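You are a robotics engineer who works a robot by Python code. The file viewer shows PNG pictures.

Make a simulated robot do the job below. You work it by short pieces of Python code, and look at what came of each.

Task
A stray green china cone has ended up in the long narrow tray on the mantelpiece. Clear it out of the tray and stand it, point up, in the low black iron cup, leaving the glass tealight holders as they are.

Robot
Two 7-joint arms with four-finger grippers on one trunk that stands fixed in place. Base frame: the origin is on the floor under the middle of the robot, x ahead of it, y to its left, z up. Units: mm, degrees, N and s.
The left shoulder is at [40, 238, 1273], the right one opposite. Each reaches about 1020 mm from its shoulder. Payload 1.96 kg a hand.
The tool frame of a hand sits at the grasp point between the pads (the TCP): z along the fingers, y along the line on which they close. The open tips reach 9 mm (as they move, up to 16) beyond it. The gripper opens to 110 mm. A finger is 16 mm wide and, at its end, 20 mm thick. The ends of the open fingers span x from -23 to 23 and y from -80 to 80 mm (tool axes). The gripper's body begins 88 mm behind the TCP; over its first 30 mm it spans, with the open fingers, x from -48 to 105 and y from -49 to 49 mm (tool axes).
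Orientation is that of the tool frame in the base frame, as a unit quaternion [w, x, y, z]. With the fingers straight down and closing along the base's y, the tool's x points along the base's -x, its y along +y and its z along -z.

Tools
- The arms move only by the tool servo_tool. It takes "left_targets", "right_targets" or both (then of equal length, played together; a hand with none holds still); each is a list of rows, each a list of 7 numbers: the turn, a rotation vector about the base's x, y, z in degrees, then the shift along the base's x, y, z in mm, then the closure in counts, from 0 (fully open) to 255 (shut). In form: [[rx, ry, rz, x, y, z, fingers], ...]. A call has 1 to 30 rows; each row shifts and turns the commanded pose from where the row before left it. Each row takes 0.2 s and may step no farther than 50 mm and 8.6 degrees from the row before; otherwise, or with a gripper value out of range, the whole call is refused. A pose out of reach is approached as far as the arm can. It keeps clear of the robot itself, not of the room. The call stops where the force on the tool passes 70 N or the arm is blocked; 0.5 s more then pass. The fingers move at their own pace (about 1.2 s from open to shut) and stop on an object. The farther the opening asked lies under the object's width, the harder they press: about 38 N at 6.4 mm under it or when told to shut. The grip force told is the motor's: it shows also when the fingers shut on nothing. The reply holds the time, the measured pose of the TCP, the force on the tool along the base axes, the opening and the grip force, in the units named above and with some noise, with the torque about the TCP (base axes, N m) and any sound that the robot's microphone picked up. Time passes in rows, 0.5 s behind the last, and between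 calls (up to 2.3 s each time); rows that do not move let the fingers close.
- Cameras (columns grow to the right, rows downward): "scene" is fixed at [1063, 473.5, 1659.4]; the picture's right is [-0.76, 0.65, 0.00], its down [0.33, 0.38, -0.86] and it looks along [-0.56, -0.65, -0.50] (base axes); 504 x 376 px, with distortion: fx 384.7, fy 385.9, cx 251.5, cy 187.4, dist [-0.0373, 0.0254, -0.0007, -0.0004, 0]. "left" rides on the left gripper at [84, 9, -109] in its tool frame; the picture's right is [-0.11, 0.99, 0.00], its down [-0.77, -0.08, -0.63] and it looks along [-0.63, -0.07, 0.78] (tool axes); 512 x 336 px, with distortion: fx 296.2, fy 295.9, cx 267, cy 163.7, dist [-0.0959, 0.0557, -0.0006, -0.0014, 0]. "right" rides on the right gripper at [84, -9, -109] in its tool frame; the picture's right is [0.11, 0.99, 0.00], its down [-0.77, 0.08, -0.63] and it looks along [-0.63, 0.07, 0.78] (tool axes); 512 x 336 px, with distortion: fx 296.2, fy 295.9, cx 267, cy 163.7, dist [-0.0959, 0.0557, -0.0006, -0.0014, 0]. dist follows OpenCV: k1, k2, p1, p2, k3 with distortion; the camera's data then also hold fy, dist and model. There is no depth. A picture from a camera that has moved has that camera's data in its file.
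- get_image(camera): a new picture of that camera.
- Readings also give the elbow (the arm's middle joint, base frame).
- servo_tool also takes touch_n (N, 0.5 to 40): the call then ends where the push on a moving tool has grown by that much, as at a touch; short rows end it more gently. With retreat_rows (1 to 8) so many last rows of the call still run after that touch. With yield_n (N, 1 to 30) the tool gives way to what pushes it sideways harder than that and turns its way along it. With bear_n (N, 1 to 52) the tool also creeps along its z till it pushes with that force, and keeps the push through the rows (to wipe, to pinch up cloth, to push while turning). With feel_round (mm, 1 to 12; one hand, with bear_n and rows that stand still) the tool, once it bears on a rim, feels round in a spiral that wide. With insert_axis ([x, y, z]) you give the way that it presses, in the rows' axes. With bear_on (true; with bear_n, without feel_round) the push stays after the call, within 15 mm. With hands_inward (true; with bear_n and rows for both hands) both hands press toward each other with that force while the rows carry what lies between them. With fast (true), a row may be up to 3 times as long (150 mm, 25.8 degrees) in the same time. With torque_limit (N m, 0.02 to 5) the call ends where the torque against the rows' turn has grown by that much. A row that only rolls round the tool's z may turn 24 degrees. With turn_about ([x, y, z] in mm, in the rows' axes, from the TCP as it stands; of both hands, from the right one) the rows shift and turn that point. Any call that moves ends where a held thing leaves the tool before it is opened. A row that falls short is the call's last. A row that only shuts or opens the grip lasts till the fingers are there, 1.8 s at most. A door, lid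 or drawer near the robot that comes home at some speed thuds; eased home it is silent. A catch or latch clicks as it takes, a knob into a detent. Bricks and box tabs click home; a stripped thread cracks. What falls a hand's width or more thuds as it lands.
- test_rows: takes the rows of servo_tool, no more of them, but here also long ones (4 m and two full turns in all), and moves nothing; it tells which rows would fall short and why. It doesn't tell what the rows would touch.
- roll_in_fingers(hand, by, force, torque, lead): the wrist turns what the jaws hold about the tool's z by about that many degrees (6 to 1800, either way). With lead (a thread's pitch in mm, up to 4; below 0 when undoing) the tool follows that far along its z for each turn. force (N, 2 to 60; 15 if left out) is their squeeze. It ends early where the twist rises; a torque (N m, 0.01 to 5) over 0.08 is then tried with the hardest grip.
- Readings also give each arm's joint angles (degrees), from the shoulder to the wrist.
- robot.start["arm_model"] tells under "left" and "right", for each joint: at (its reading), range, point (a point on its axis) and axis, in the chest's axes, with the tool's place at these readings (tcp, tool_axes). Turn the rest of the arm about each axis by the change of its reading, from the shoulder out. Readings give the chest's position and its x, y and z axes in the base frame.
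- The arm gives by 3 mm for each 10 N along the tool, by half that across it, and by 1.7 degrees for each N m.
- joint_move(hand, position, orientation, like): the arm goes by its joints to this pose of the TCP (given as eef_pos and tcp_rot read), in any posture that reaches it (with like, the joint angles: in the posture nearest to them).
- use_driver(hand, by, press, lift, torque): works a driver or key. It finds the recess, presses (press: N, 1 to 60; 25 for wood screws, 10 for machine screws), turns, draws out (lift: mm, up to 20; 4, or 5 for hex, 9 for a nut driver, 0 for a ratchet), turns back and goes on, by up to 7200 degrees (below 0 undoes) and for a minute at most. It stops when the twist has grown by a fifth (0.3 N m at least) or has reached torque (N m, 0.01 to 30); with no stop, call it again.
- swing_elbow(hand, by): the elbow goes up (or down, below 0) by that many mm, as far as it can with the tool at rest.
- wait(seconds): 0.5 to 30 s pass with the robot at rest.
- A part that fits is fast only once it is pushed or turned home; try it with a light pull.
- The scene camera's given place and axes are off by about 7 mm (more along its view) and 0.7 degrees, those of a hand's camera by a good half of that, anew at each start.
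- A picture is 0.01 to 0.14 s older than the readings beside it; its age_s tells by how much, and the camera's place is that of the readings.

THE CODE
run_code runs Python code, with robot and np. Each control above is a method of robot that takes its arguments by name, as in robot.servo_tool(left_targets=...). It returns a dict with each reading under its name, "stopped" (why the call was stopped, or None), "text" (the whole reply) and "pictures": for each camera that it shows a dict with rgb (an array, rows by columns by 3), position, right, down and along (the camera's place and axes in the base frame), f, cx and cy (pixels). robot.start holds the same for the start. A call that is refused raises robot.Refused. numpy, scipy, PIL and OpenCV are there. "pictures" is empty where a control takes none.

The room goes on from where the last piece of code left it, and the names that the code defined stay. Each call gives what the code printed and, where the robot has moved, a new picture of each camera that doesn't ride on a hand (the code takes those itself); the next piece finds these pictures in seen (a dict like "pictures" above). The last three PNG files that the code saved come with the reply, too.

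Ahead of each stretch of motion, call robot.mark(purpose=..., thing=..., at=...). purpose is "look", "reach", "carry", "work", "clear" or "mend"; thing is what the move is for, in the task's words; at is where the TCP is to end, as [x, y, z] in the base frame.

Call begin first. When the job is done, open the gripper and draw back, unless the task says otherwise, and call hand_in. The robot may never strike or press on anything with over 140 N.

Request:
begin()

```text
The code runs in /workdir/runs/start0.
clock: 0.0
left_eef_pos: [347.5, 113.2, 1409.4]
left_tcp_rot: [0.0, 0.061, 0.998, 0.0]
left_contact_force: [-0.7, 0.2, -0.4]
left_wrist_torque: [-0.01, 0.02, 0.02]
left_gripper_width: 109.9
left_finger_force: 0.1
left_joint angles: [127.2, 31.0, -73.3, 113.7, -94.2, 134.1, -142.2]
left_elbow: [353.1, 440.0, 1520.1]
right_eef_pos: [312.2, -191.5, 1480.6]
right_tcp_rot: [0.0, 0.061, 0.998, 0.002]
right_contact_force: [0.0, -1.0, -0.6]
right_wrist_torque: [-0.01, 0.01, 0.0]
right_gripper_width: 109.8
right_finger_force: 0.0
right_joint angles: [140.0, 39.8, -78.8, 109.2, -94.5, 146.8, -147.0]
right_elbow: [267.8, -497.7, 1553.4]
chest position: [0.5, 0.1, 1273.1]
chest axes: [[1.0, 0.0, 0.0], [0.0, 1.0, 0.0], [0.0, 0.0, 1.0]]
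at 0 s; pictures: scene
```

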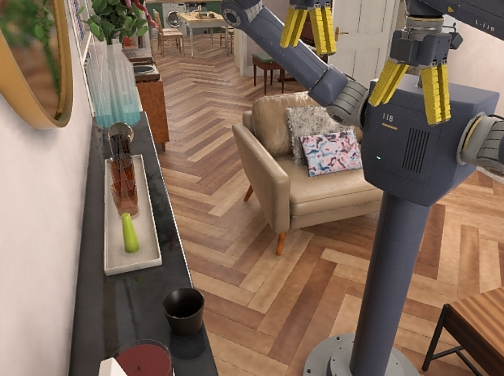

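```python
from PIL import Image
import cv2
print(robot.start.keys())
print(robot.start["arm_model"])
S=robot.start["pictures"]["scene"]
print({k:v for k,v in S.items() if k!='rgb'})
Image.fromarray(S['rgb']).resize((1512,1128),Image.LANCZOS).save('s.png')
L=robot.get_image(camera='left');R=robot.get_image(camera='right')
L=L['pictures']['left'];R=R['pictures']['right']
print({k:v for k,v in L.items() if k!='rgb'})
print({k:v for k,v in R.items() if k!='rgb'})
Image.fromarray(L['rgb']).resize((1024,672),Image.LANCZOS).save('l.png')
Image.fromarray(R['rgb']).resize((1024,672),Image.LANCZOS).save('r.png')
```

```text
dict_keys(['stopped', 'text', 'clock', 'left_eef_pos', 'left_tcp_rot', 'left_contact_force', 'left_wrist_torque', 'left_gripper_width', 'left_finger_force', 'left_joint angles', 'left_elbow', 'right_eef_pos', 'right_tcp_rot', 'right_contact_force', 'right_wrist_torque', 'right_gripper_width', 'right_finger_force', 'right_joint angles', 'right_elbow', 'chest position', 'chest axes', 'pictures', 'arm_model'])
{'left': {'at': [127.16, 30.98, -73.26, 113.74, -94.18, 134.13, -142.15], 'range': [[-66.0, 170.0], [-23.0, 147.0], [-147.0, 147.0], [2.0, 144.0], [-164.0, 164.0], [-164.0, 164.0], [-172.0, 172.0]], 'point': [[40.0, 161.1, 0.0], [40.0, 238.3, 0.0], [130.7, 306.7, 68.7], [349.6, 439.0, 246.6], [365.0, 338.2, 299.4], [347.5, 114.3, 363.5], [347.5, 114.2, 308.5]], 'axis': [[0.0, -1.0, 0.0], [-0.604, 0.0, 0.797], [-0.6833, -0.5148, -0.5178], [0.6966, -0.247, -0.6736], [0.0747, 0.9587, -0.2743], [0.6097, 0.6166, 0.498], [0.0011, 0.0024, 1.0]], 'slides': [False, False, False, False, False, False, False], 'tcp': [347.3, 113.8, 135.6], 'tool_axes': [[-0.9929, 0.1194, 0.0008], [0.1194, 0.9929, -0.0025], [-0.0011, -0.0024, -1.0]]}, 'right': {'at': [140.04, 39.76, -78.75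, 109.19, -94.48, 146.84, -147.0], 'range': [[-66.0, 170.0], [-23.0, 147.0], [-147.0, 147.0], [2.0, 144.0], [-164.0, 164.0], [-164.0, 164.0], [-172.0, 172.0]], 'point': [[40.0, -161.1, 0.0], [40.0, -238.3, 0.0], [105.6, -323.2, 78.2], [266.9, -496.4, 280.8], [293.5, -406.8, 347.4], [311.5, -191.4, 435.9], [311.5, -191.3, 380.9]], 'axis': [[0.0, -1.0, 0.0], [0.7665, 0.0, -0.6423], [0.4937, -0.6396, 0.5892], [-0.8319, -0.1499, 0.5344], [0.0771, 0.9223, 0.3788], [-0.3797, 0.779, -0.499], [-0.0004, 0.0013, -1.0]], 'slides': [False, False, False, False, False, False, False], 'tcp': [311.5, -191.1, 208.0], 'tool_axes': [[-0.9925, 0.122, 0.0005], [0.122, 0.9925, 0.0013], [-0.0004, 0.0013, -1.0]]}}
{'position': array([1063. ,  473.5, 1659.4]), 'right': array([-0.758 ,  0.6523,  0.    ]), 'down': array([ 0.3291,  0.3824, -0.8634]), 'along': array([-0.5632, -0.6545, -0.5045]), 'f': 384.7, 'cx': 251.5, 'cy': 187.4, 'fy': 385.9, 'dist': array([-0.0373,  0.0254, -0.0007, -0.0004,  0.    ]), 'model': 'radial', 'age_s': 0.116}
{'position': array([ 265.4,  132.9, 1518.3]), 'right': array([ 0.2245,  0.9745, -0.0032]), 'down': array([ 0.7576, -0.1725,  0.6295]), 'along': array([ 0.6129, -0.1438, -0.777 ]), 'f': 296.2, 'cx': 267.0, 'cy': 163.7, 'fy': 295.9, 'dist': array([-0.0959,  0.0557, -0.0006, -0.0014,  0.    ]), 'model': 'radial', 'age_s': 0.129}
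{'position': array([ 226.5, -189.7, 1590.3]), 'right': array([1.610e-02, 9.999e-01, 7.000e-04]), 'down': array([ 0.7757, -0.013 ,  0.631 ]), 'along': array([ 0.631 , -0.0096, -0.7758]), 'f': 296.2, 'cx': 267.0, 'cy': 163.7, 'fy': 295.9, 'dist': array([-0.0959,  0.0557, -0.0006, -0.0014,  0.    ]), 'model': 'radial', 'age_s': 0.117}
at 0 s; pictures: s.png, l.png, r.png
```

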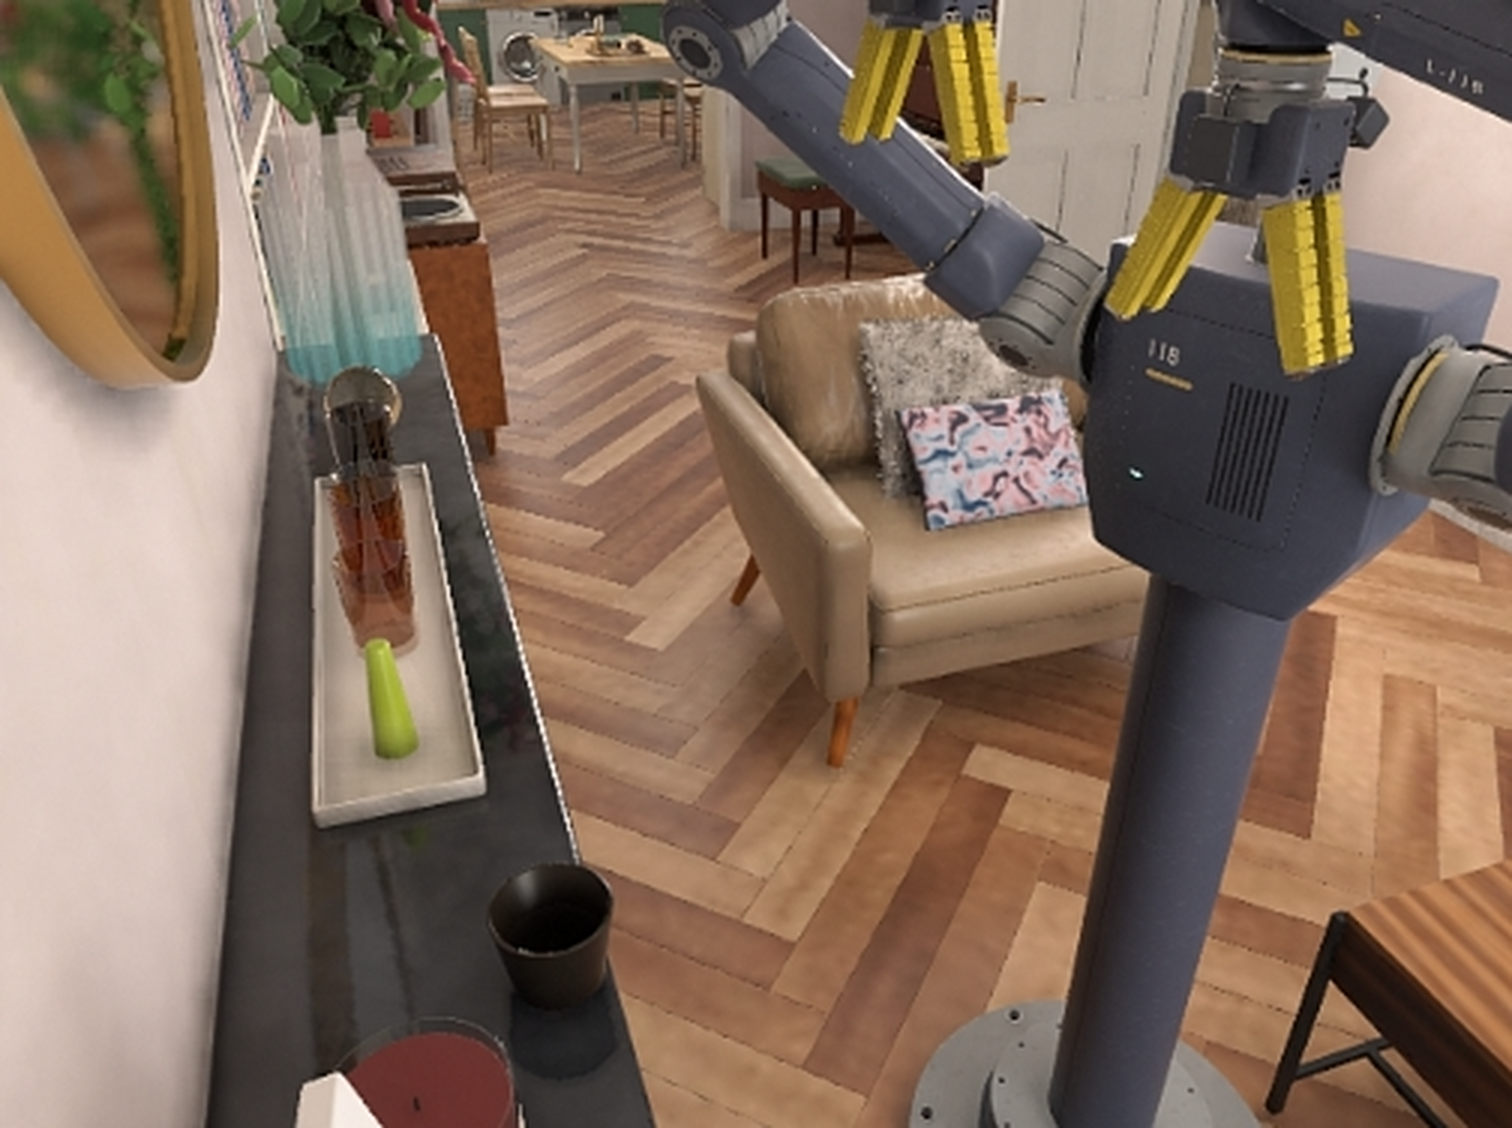

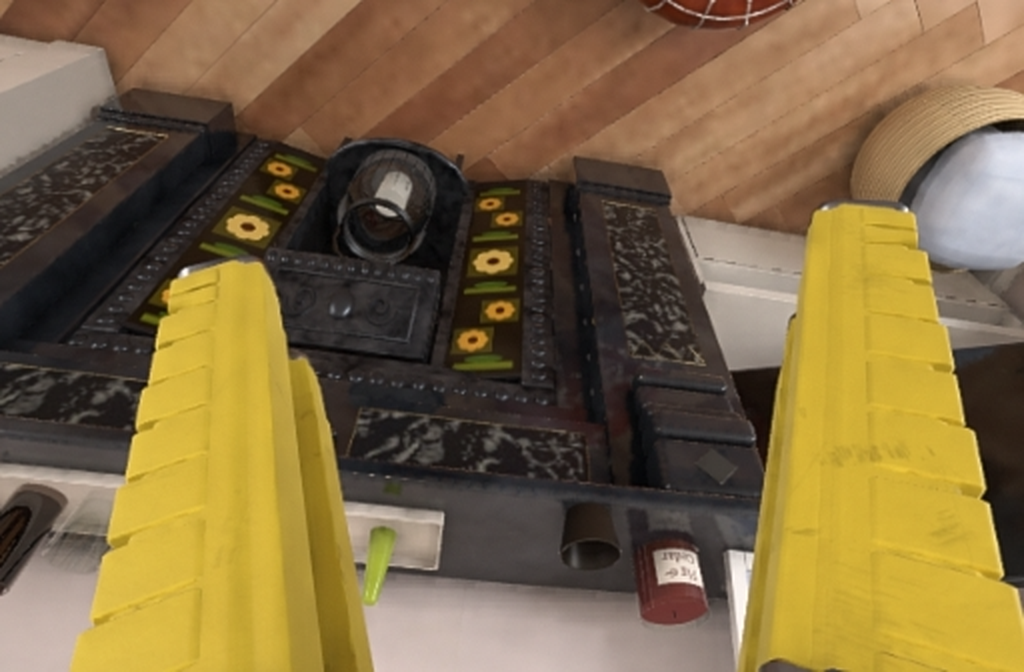

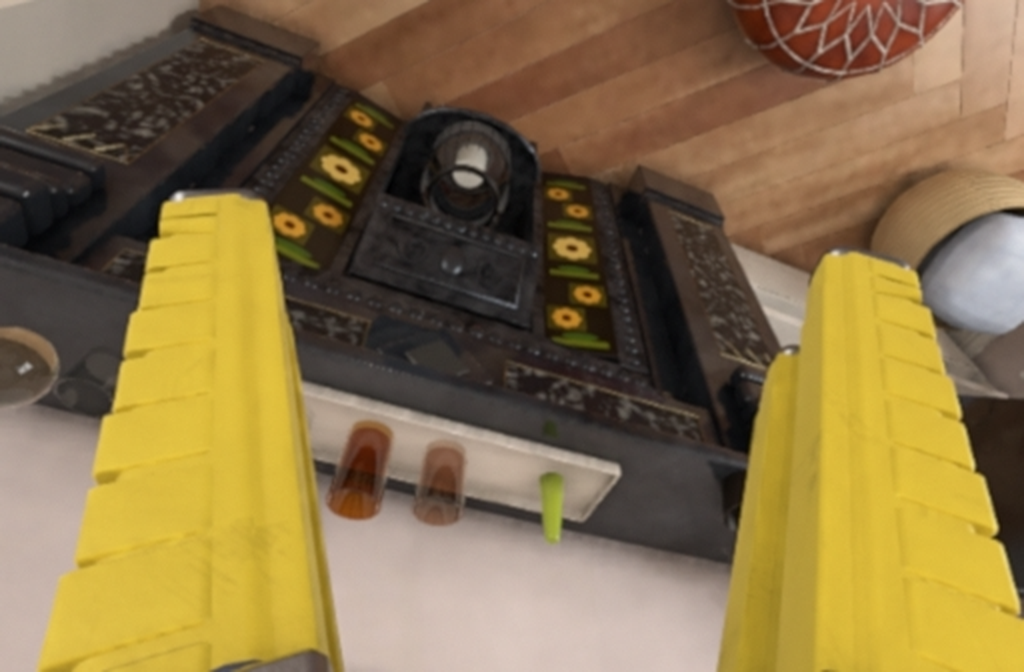

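```python
from scipy.spatial.transform import Rotation as Rot
def K(p): return np.array([[p['f'],0,p['cx']],[0,p['fy'],p['cy']],[0,0,1.]])
def ray(p,uv):
    n=cv2.undistortPoints(np.array([[uv]],float),K(p),np.array(p['dist']))[0,0]
    d=n[0]*p['right']+n[1]*p['down']+p['along']
    return np.array(p['position']),d/np.linalg.norm(d)
def proj(p,X):
    X=np.atleast_2d(X)-p['position']
    M=np.array([p['right'],p['down'],p['along']])
    c=X@M.T
    return cv2.projectPoints(c,np.zeros(3),np.zeros(3),K(p),np.array(p['dist']))[0][:,0]
def tri(*obs):
    A=np.zeros((3,3));b=np.zeros(3);rs=[ray(p,uv) for p,uv in obs]
    for o,d in rs:
        P=np.eye(3)-np.outer(d,d);A+=P;b+=P@o
    X=np.linalg.solve(A,b)
    return X.round(1),[round(float(np.linalg.norm(np.cross(X-o,d))),1) for o,d in rs]
def onz(p,uv,z):
    o,d=ray(p,uv);return (o+d*(z-o[2])/d[2]).round(1)
from PIL import ImageDraw
def crop(p,box,s,name,pts=None,gain=1):
    a=p['rgb']
    if gain!=1: a=(255*(a/255.)**gain).astype(np.uint8)
    im=Image.fromarray(a).crop(box).resize(((box[2]-box[0])*s,(box[3]-box[1])*s),Image.BICUBIC)
    d=ImageDraw.Draw(im)
    for u in range((box[0]//10+1)*10,box[2],10):
        x=(u-box[0]+.5)*s; d.line([x,0,x,8],fill='cyan'); d.text((x-8,10),str(u),fill='cyan')
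    for v in range((box[1]//10+1)*10,box[3],10):
        y=(v-box[1]+.5)*s; d.line([0,y,8,y],fill='cyan'); d.text((10,y-5),str(v),fill='cyan')
    if pts is not None:
        for u,v in pts:
            x=(u-box[0]+.5)*s;y=(v-box[1]+.5)*s;d.ellipse([x-1.2,y-1.2,x+1.2,y+1.2],fill='red')
    im.save(name)
crop(S,(90,190,220,350),7,'a.png',gain=.7)
crop(L,(160,230,370,330),7,'b.png',gain=.7)
crop(R,(150,190,390,300),6,'c.png',gain=.7)
```

```text
at 0 s; pictures: a.png, b.png, c.png
```

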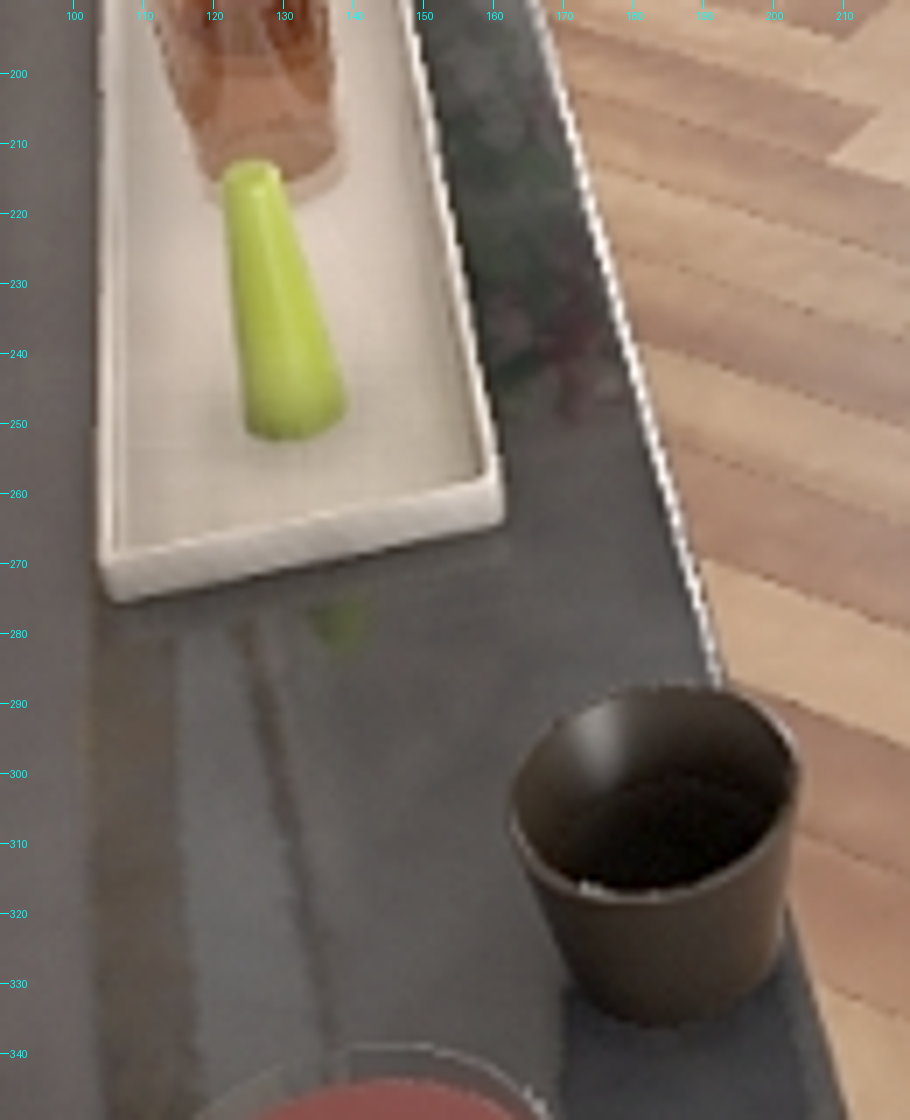

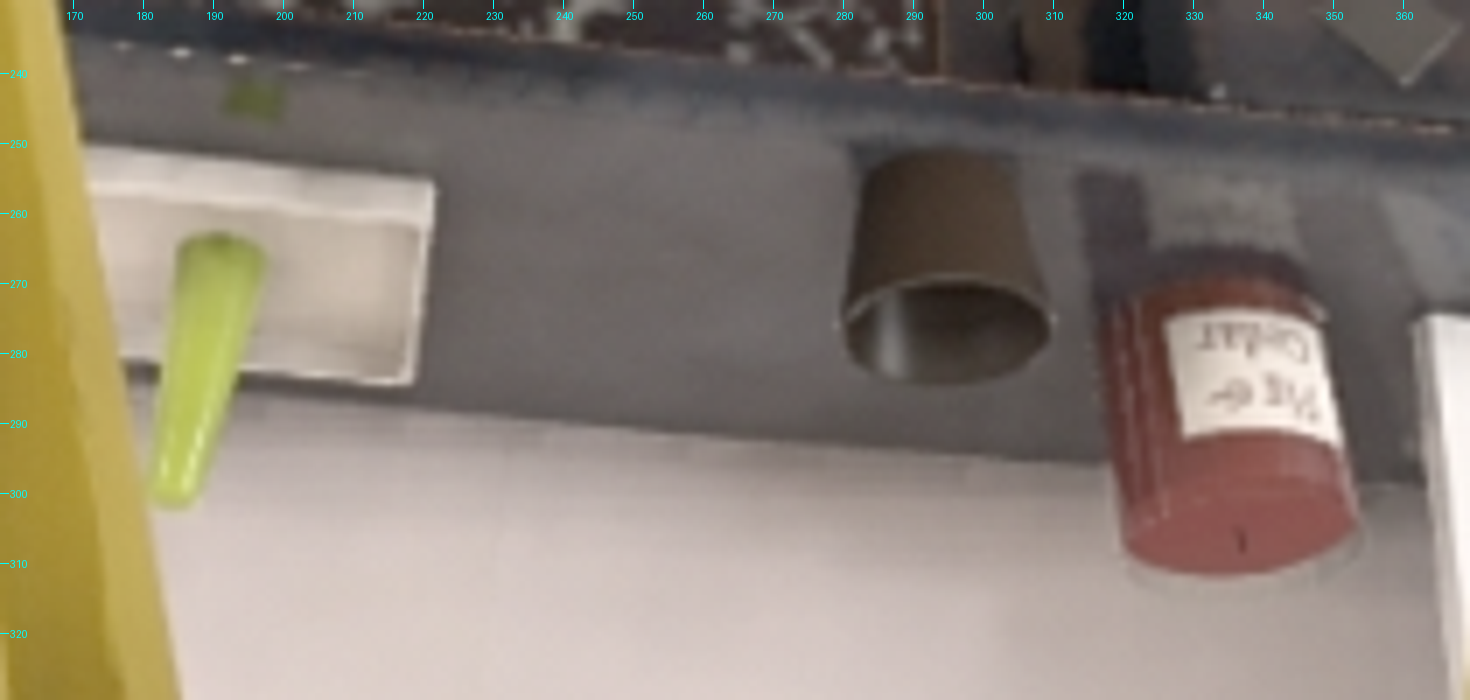

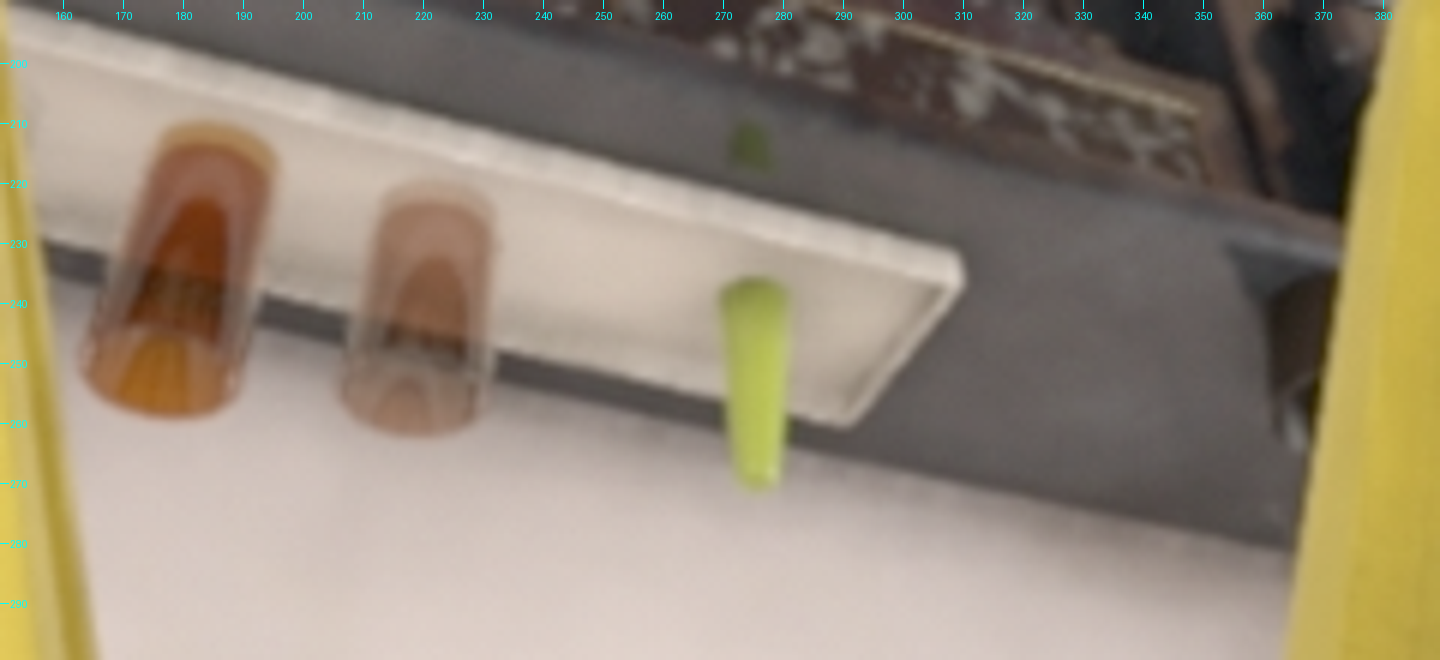

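```python
print('tip',tri((S,(125.3,214.8)),(L,(184.2,300.5)),(R,(275.7,269))))
print('base',tri((S,(131.6,247.8)),(L,(191,265.8)),(R,(275.3,239))))
print('tray front top',tri((S,(160.5,258.2)),(L,(221.3,260.5)),(R,(310,235.5))))
print('tray back top',tri((S,(104,269.5)),(L,(218.2,284.3)),(R,(291,260.3))))
print('tray front bot',tri((S,(161.3,264)),(L,(221.3,255.5)),(R,(309.5,232))))
print('cup rim',tri((S,(183,302.8)),(L,(294.7,276.7))))
print('cup base',tri((S,(185.5,324)),(L,(293.6,256.3))))
print('wick',tri((S,(138.5,369)),(L,(336.8,305))))
print('glass top',tri((S,(124,187)),(R,(218.8,255))))
print('glass bot',tri((S,(128,212)),(R,(222,225))))
```

```text
tip (array([ 836.7, -181.2, 1220. ]), [1.0, 3.3, 3.2])
base (array([ 836.9, -181.4, 1135.1]), [1.4, 4.7, 4.3])
tray front top (array([ 812.2,  -97.1, 1146.3]), [1.4, 3.2, 3.1])
tray back top (array([ 913.3, -139.2, 1147.3]), [0.9, 4.6, 4.3])
tray front bot (array([ 813. ,  -97.3, 1133.1]), [1.6, 4.7, 4.3])
cup rim (array([ 855.9,   58.7, 1178.2]), [1.1, 1.1])
cup base (array([ 856.2,   59. , 1126.7]), [0.5, 0.5])
wick (array([ 971.4,  138.2, 1199.1]), [0.1, 0.1])
glass top (array([ 787.4, -302.9, 1214.1]), [3.1, 3.1])
glass bot (array([ 784.8, -307.3, 1137. ]), [2.0, 2.0])
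at 0 s; pictures: none, as the robot has not moved
```

```python
zm=1129
for uv in [(166,190),(192,287),(210,348)]: print('front',onz(S,uv,zm))
for uv in [(69,375),(85,200),(92,120)]: print('back',onz(S,uv,zm))
for uv in [(200,286),(310,296)]: print('backL',onz(L,uv,zm))
def width(p,a,b,X):
    o,d1=ray(p,a);_,d2=ray(p,b);return np.arccos(d1@d2)*np.linalg.norm(np.array(X)-o)
print('cone base',width(S,(124.4,249),(138.8,246.5),[837,-181,1135]),width(L,(184.6,265.3),(197.5,266.3),[837,-181,1135]))
print('cone top',width(S,(121.2,216),(129.5,214.5),[837,-181,1220]),width(L,(181,300),(187.5,300.6),[837,-181,1220]))
print('cup rim',width(S,(162.3,306),(203.8,299.5),[856,59,1178]),width(L,(279.5,276.2),(310,277),[856,59,1178]))
print('cup base',width(S,(170,327),(201,321),[856,59,1128]),width(L,(282.7,256),(304.7,257),[856,59,1128]))
def toolR(yaw,pitch):
    y=np.radians(yaw);t=np.radians(pitch)
    z=np.array([np.cos(y)*np.cos(t),np.sin(y)*np.cos(t),-np.sin(t)])
    yy=np.array([-np.sin(y),np.cos(y),0]);x=np.cross(yy,z)
    return Rot.from_matrix(np.c_[x,yy,z])
def q2R(q): return Rot.from_quat([q[1],q[2],q[3],q[0]])
st=robot.start
for h,yaw in [('left',-22),('right',-10)]:
    p0=np.array(st[h+'_eef_pos']);R0=q2R(st[h+'_tcp_rot'])
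    for pitch in (20,30):
        R1=toolR(yaw,pitch);z=R1.as_matrix()[:,2]
        g=np.array([837,-181,1207.]);pre=g-90*z
        rows=[list((R1*R0.inv()).as_rotvec(degrees=True))+list(pre-p0)+[100],[0,0,0]+list(g-pre)+[100],[0,0,0,0,0,70,100],[0,0,0,19,240,0,100],[0,0,0,0,0,-72,100]]
        print(h,pitch,robot.test_rows(**{h+'_targets':[[float(v) for v in r] for r in rows]})['text'])
crop(S,(270,0,504,140),6,'a.png')
```

```text
front [ 655.4 -354.9 1129. ]
front [ 800.5   -4.8 1129. ]
front [ 853.   127.6 1129. ]
back [1041.8   28.9 1129. ]
back [ 841.7 -447.9 1129. ]
back [  604.8 -1019.9  1129. ]
backL [ 936.3 -203.  1129. ]
backL [1053.3   71.1 1129. ]
cone base 29.860115854490168 30.24662987565051
cone top 16.31715902148958 13.917515655305921
cup rim 67.75696986361483 66.3552141375233
cup base 52.90237039476363 50.63384854269404
left 20 every row is in reach
left 30 every row is in reach
right 20 every row is in reach
right 30 every row is in reach
at 0 s; pictures: scene, a.png
```

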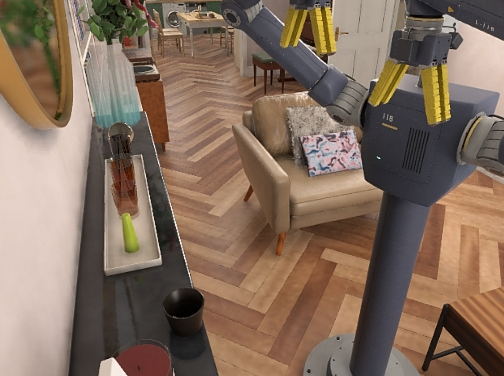

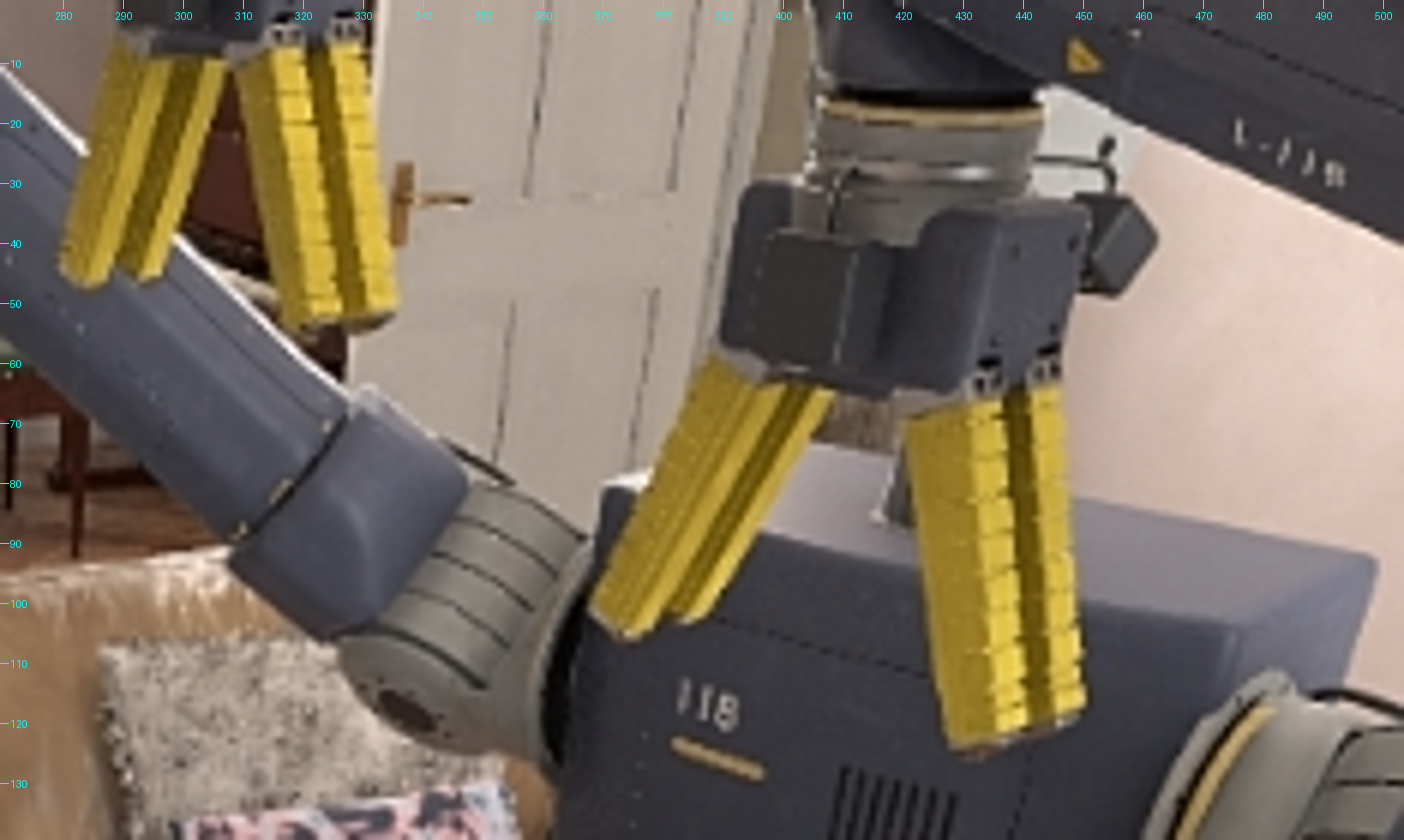

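```python
cmd={'p':np.array(st['left_eef_pos'],float),'R':q2R(st['left_tcp_rot']),'g':0}
def ease(n):
    t=np.arange(1,n+1)/n; return .5-.5*np.cos(np.pi*t)
def mkrows(ps,Rs,gs):
    rows=[];p=cmd['p'];Rr=cmd['R']
    for a,b,g in zip(ps,Rs,gs):
        rows.append([float(v) for v in list((b*Rr.inv()).as_rotvec(degrees=True))+list(a-p)]+[int(round(g))]);p=a;Rr=b
    return rows
def play(ps,Rs,gs,**kw):
    r=robot.servo_tool(left_targets=mkrows(ps,Rs,gs),**kw)
    cmd.update(p=np.array(ps[-1]),R=Rs[-1],g=gs[-1])
    if r['stopped']: cmd['p']=np.array(r['left_eef_pos'],float)
    print(r['text']);return r
def line(p1,R1,g1,n):
    s=ease(n);rv=(R1*cmd['R'].inv()).as_rotvec()
    return [cmd['p']+(np.array(p1)-cmd['p'])*k for k in s],[Rot.from_rotvec(rv*k)*cmd['R'] for k in s],[cmd['g']+(g1-cmd['g'])*k for k in s]
RG=toolR(-22,25);zg=RG.as_matrix()[:,2]
g=np.array([837,-181,1215.]);pre=g-70*zg
pl=line(pre,RG,105,20)
t=robot.test_rows(left_targets=mkrows(*pl))['text'];print(t)
if 'every row' in t:
    robot.mark(purpose='reach',thing='green china cone',at=[float(v) for v in g])
    r=play(*pl)
    L1=robot.get_image(camera='left')['pictures']['left']
    Image.fromarray(L1['rgb']).resize((1536,1008),Image.LANCZOS).save('l.png')
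```

```text
every row is in reach
clock: 4.5
left_eef_pos: [779.6, -158.7, 1243.5]
left_tcp_rot: [0.527, 0.162, 0.828, -0.104]
left_contact_force: [-0.3, 0.1, -0.3]
left_wrist_torque: [0.0, 0.03, 0.02]
left_gripper_width: 67.0
left_finger_force: 2.5
left_joint angles: [101.0, 5.3, -96.0, 82.8, -158.7, 66.2, -121.2]
left_elbow: [476.5, 245.8, 1358.2]
right_eef_pos: [312.1, -191.6, 1480.6]
right_tcp_rot: [0.0, 0.061, 0.998, 0.002]
right_contact_force: [-0.7, 0.6, -0.5]
right_wrist_torque: [0.03, -0.03, 0.04]
right_gripper_width: 109.8
right_finger_force: 0.0
right_joint angles: [140.0, 39.8, -78.8, 109.2, -94.5, 146.9, -147.0]
right_elbow: [267.8, -497.7, 1553.4]
left joints allow a turn about the tool's z of: [110.0, -300.0]
chest position: [0.4, 0.0, 1273.1]
chest axes: [[1.0, 0.0, 0.0001], [0.0, 1.0, 0.0001], [-0.0001, -0.0001, 1.0]]
at 4 s; pictures: scene, l.png
```

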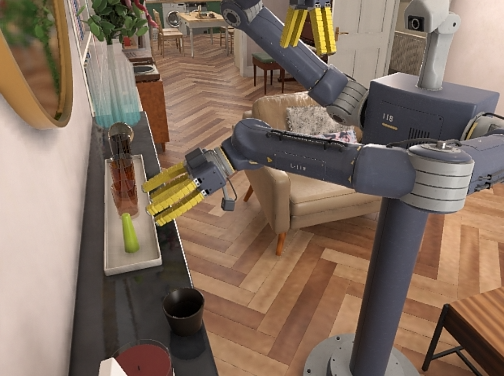

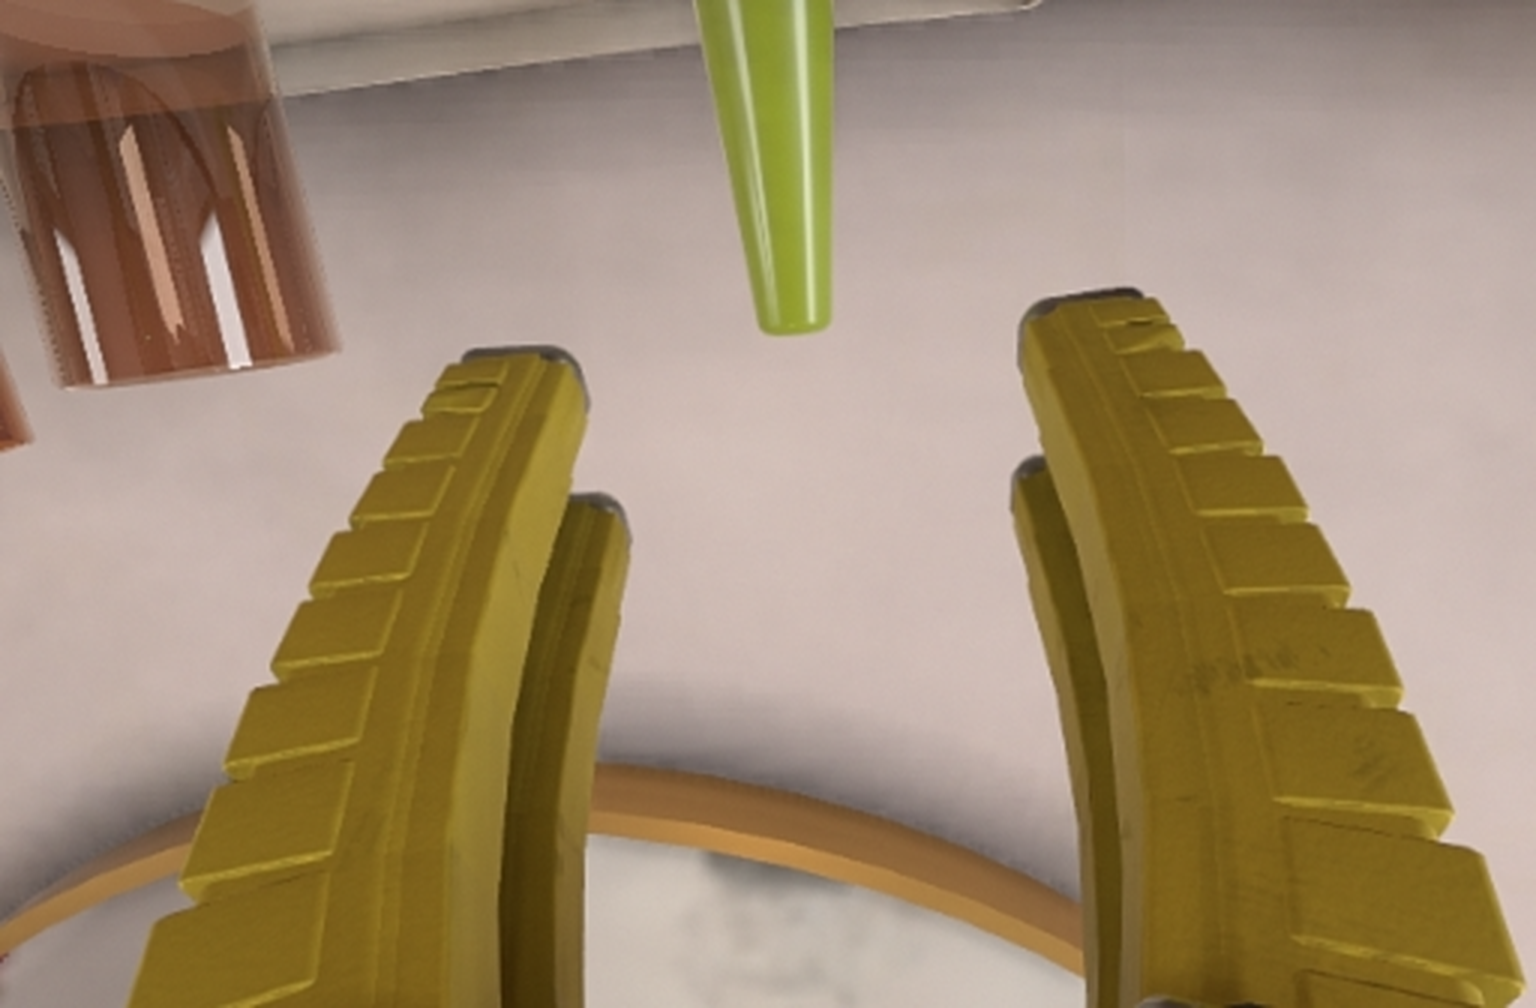

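```python
S1=seen['scene']
print({k:v for k,v in L1.items() if k!='rgb'})
print(proj(L1,[[836.7,-181.2,1220],[836.7,-181.2,1160]]))
print('tip',tri((S,(125.3,214.8)),(L1,(265,110.6))))
print('tip',tri((L,(184.2,300.5)),(L1,(265,110.6))))
print('tip',tri((R,(275.7,269)),(L1,(265,110.6))))
print('w',width(L1,(252.3,106.5),(277,104.5),[837,-181,1218]),width(L1,(231.8,4),(277.5,0),[837,-181,1150]))
Rm=q2R(r['left_tcp_rot']).as_matrix();p=np.array(r['left_eef_pos'])
tips=[p+Rm@np.array([x,y,13]) for x in(-15,15) for y in (-43,43)]
def circ(c,rad,n=40): return [np.array(c)+rad*np.array([np.cos(a),np.sin(a),0]) for a in np.linspace(0,2*np.pi,n,endpoint=False)]
crop(S1,(110,130,260,260),8,'a.png',pts=proj(S1,tips))
Sav=dict(S1);Sav['rgb']=np.mean([robot.get_image(camera='scene')['pictures']['scene']['rgb'] for i in range(6)],0)
crop(Sav,(155,280,215,342),16,'b.png',pts=proj(S1,circ([856,58.7,1178.2],33)+circ([856,58.7,1133],24)),gain=.45)
crop(L1,(140,0,400,200),5,'c.png',pts=proj(L1,tips+circ([836.7,-181.2,1220],7.5)))
```

```text
{'position': array([ 657.2,  -98.8, 1215. ]), 'right': array([0.4161, 0.9044, 0.0951]), 'down': array([-0.2554,  0.0159,  0.9667]), 'along': array([ 0.8728, -0.4265,  0.2375]), 'f': 296.2, 'cx': 267.0, 'cy': 163.7, 'fy': 295.9, 'dist': array([-0.0959,  0.0557, -0.0006, -0.0014,  0.    ]), 'model': 'radial', 'age_s': 0.129}
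[[267.96254218  99.08063896]
 [258.68026144   1.55173546]]
tip (array([ 836.7, -181.6, 1223.7]), [4.2, 4.2])
tip (array([ 820.3, -175.9, 1226.1]), [0.4, 0.4])
tip (array([ 828.9, -179.8, 1227.1]), [0.6, 0.6])
w 16.27753596922997 28.758791443921496
at 4 s; pictures: a.png, b.png, c.png
```

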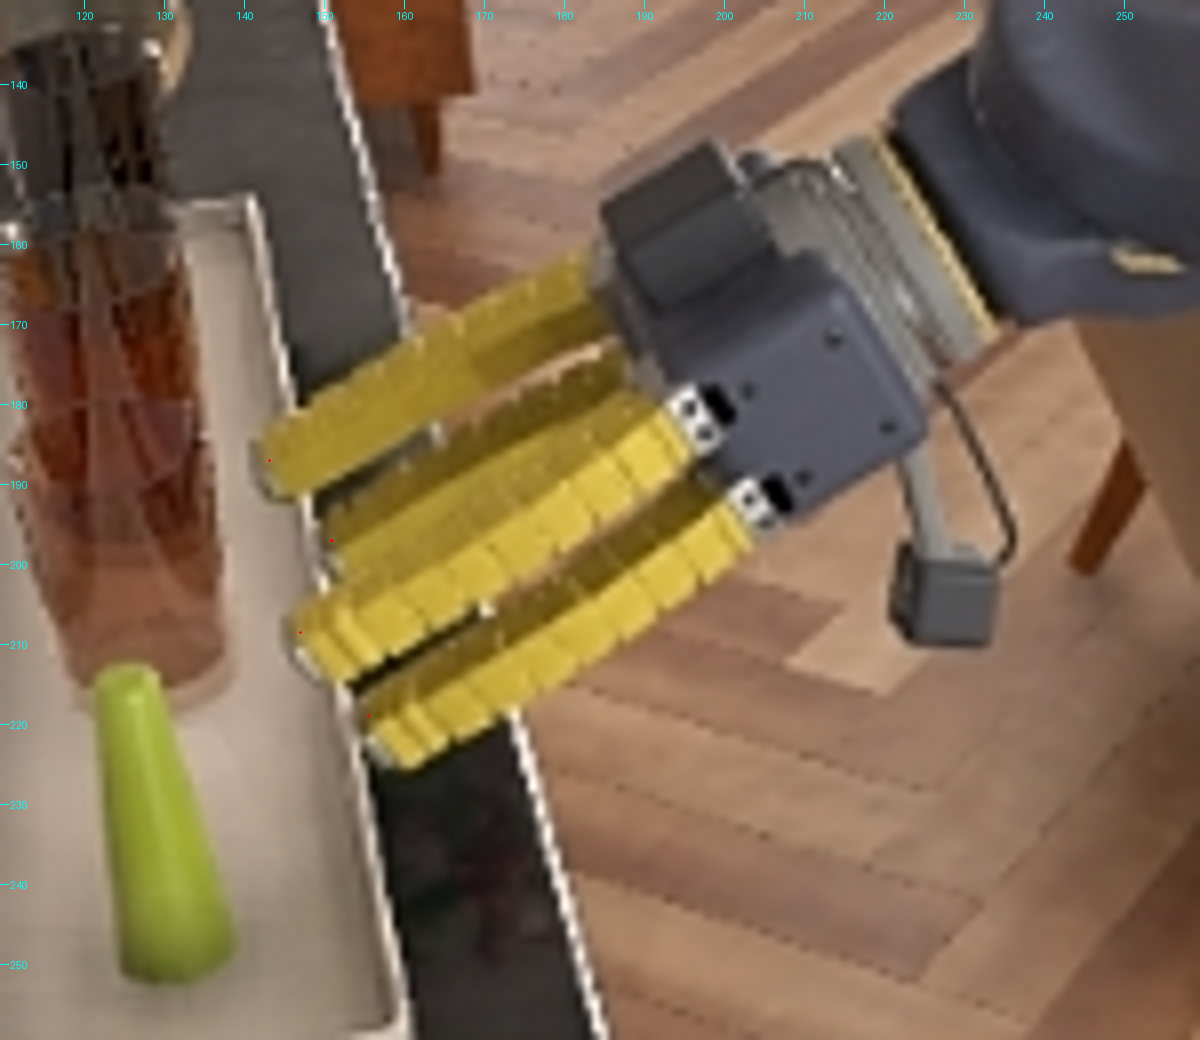

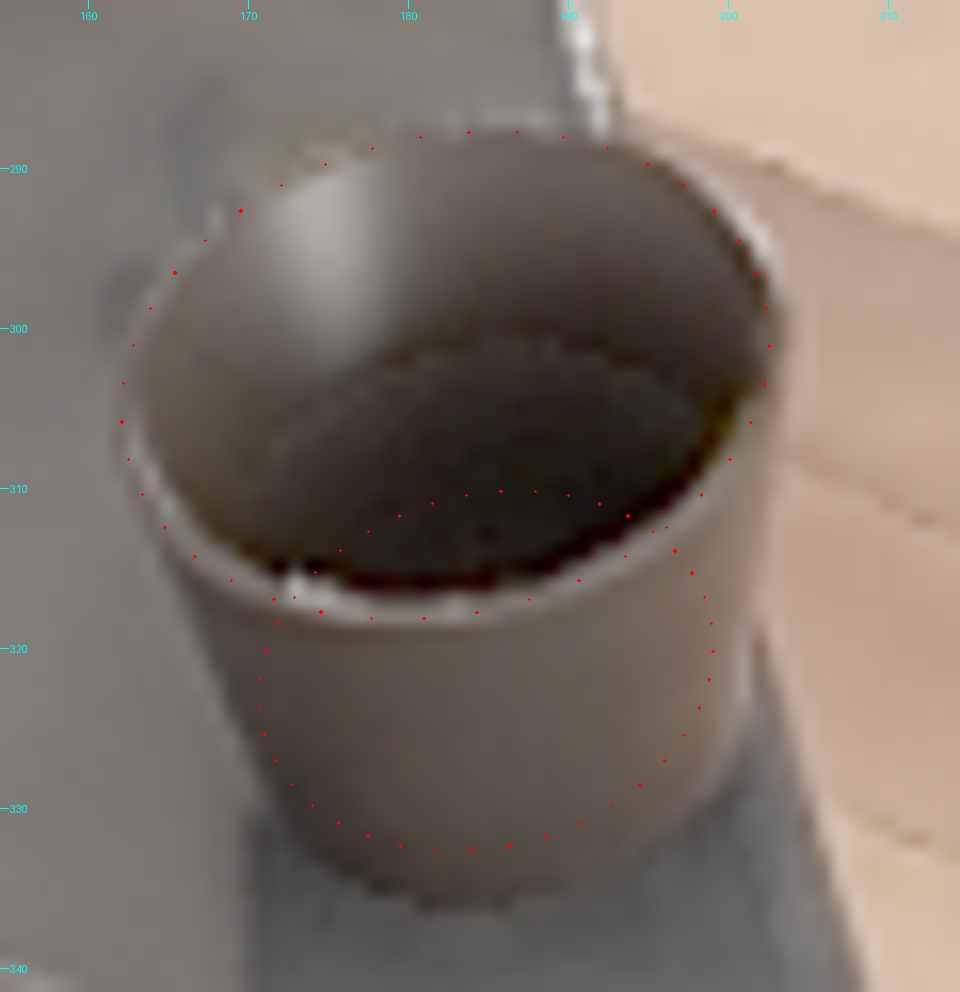

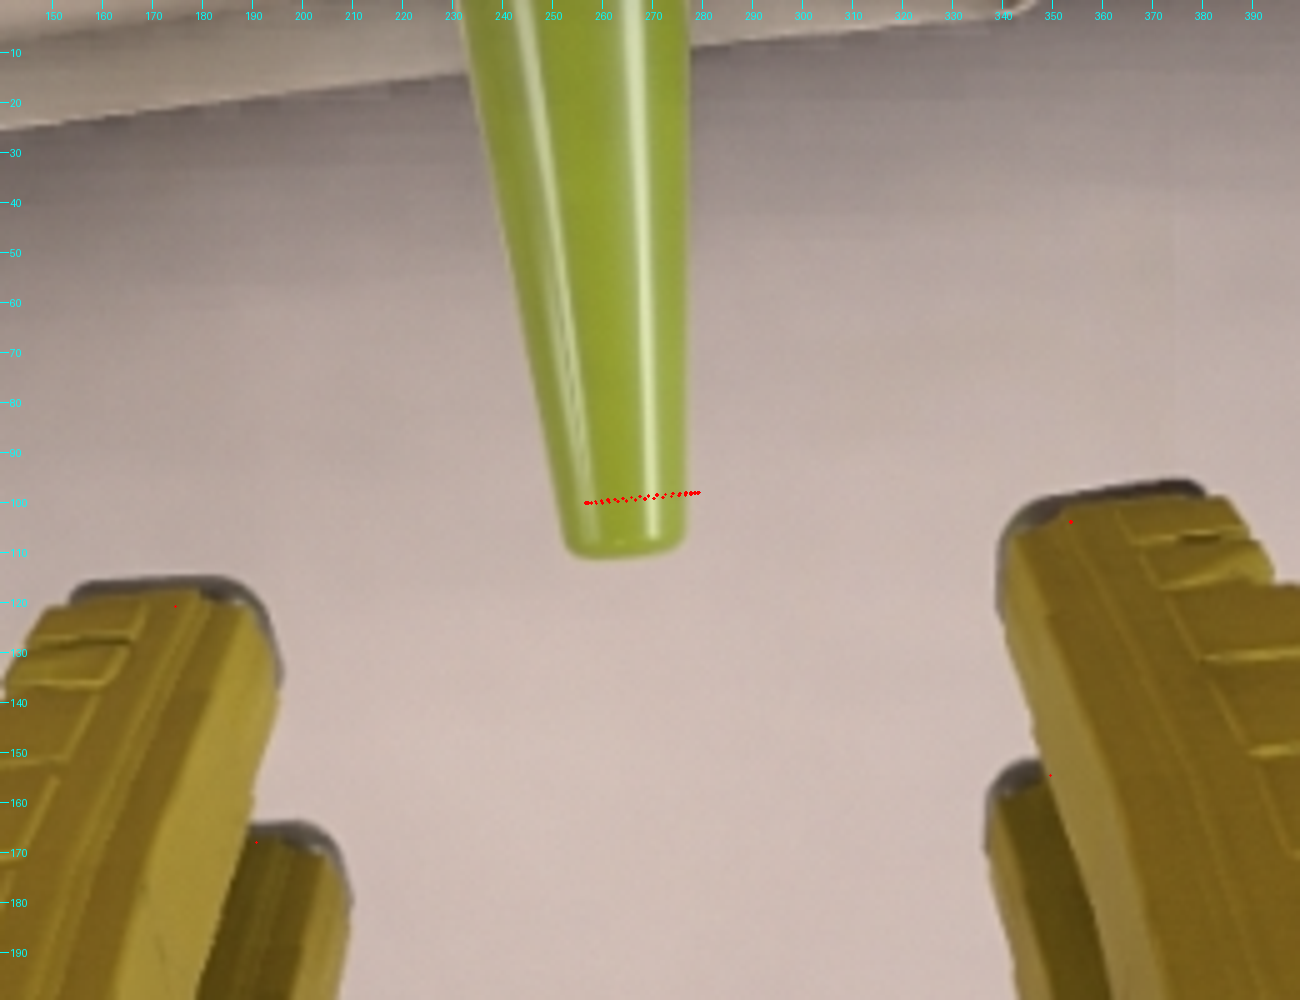

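```python
from scipy.optimize import least_squares
def adj(p,e):
    M=np.array([p['right'],p['down'],p['along']]);q=dict(p)
    q['position']=p['position']+e[:3]@M
    M2=Rot.from_rotvec(e[3:],degrees=True).as_matrix()@M
    q['right'],q['down'],q['along']=M2;return q
obs={'tip':[(0,S,(125.3,214.5)),(1,L,(184.2,300.8)),(2,R,(275.7,269.5)),(1,L1,(265,110.6))],
'base':[(0,S,(131.6,247.8)),(1,L,(191,265.8)),(2,R,(275.3,239))],
't1':[(0,S,(160.5,258.2)),(1,L,(221.3,260.5)),(2,R,(310,235.5))],
't2':[(0,S,(104,269.5)),(1,L,(218.2,284.3)),(2,R,(291,260.3)),(1,L1,(346,2))],
'rim':[(0,S,(182.8,302.8)),(1,L,(294.7,276.7))],
'cb':[(0,S,(185.5,324)),(1,L,(293.6,256.3))],
'wick':[(0,S,(138.5,369)),(1,L,(336.8,305))]}
T=lambda x,y,z:p+Rm@np.array([x,y,z])
known=[(0,S,T(-15,-43,14.5),(142.3,188.2),1),(0,S,T(-15,43,14.5),(146.7,210.5),1),(0,S,T(15,43,14.5),(155.2,221),1)]
names=list(obs)
def res(v):
    E=v[:18].reshape(3,6);X=v[18:].reshape(-1,3);o=[]
    o+=list(E[0]/[4,4,7,.45,.45,.45])+list(E[1]/[2.5,2.5,3,.3,.3,.3])+list(E[2]/[2.5,2.5,3,.3,.3,.3])
    for n,x in zip(names,X):
        for c,pp,uv in obs[n]: o+=list((proj(adj(pp,E[c]),x)[0]-uv)/.6)
    for c,pp,x,uv,s in known: o+=list((proj(adj(pp,E[c]),x)[0]-uv)/s)
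    return np.array(o)
v0=np.r_[np.zeros(18),np.concatenate([tri(*[(a,b) for _,a,b in obs[n]])[0] for n in names])]
sol=least_squares(res,v0);E=sol.x[:18].reshape(3,6);X=dict(zip(names,sol.x[18:].reshape(-1,3)))
print(E.round(2),sol.cost)
for n in names: print(n,X[n].round(1))
Sa=adj(S,E[0]);La=adj(L,E[1])
c=X['rim']
crop(Sav,(155,280,215,342),14,'a.png',pts=proj(Sa,circ(c,33)+circ(c-[0,0,27],27)),gain=.45)
crop(L,(272,245,317,290),20,'b.png',pts=proj(La,circ(c,33)+circ(c-[0,0,27],27)),gain=.45)
```

```text
[[ 0.16 -0.81 -0.91 -0.2  -0.04 -0.  ]
 [ 1.39 -3.59 -2.39  0.53 -0.03  0.14]
 [-0.82  0.16  0.09 -0.05  0.15 -0.02]] 7.6524709068382215
tip [ 835.3 -181.6 1225. ]
base [ 836.2 -182.2 1138. ]
t1 [ 811.6  -97.9 1149. ]
t2 [ 912.7 -139.4 1149.9]
rim [ 855.8   60.9 1183.2]
cb [ 855.7   61.1 1132.2]
wick [ 970.9  140.6 1205. ]
at 4 s; pictures: a.png, b.png
```

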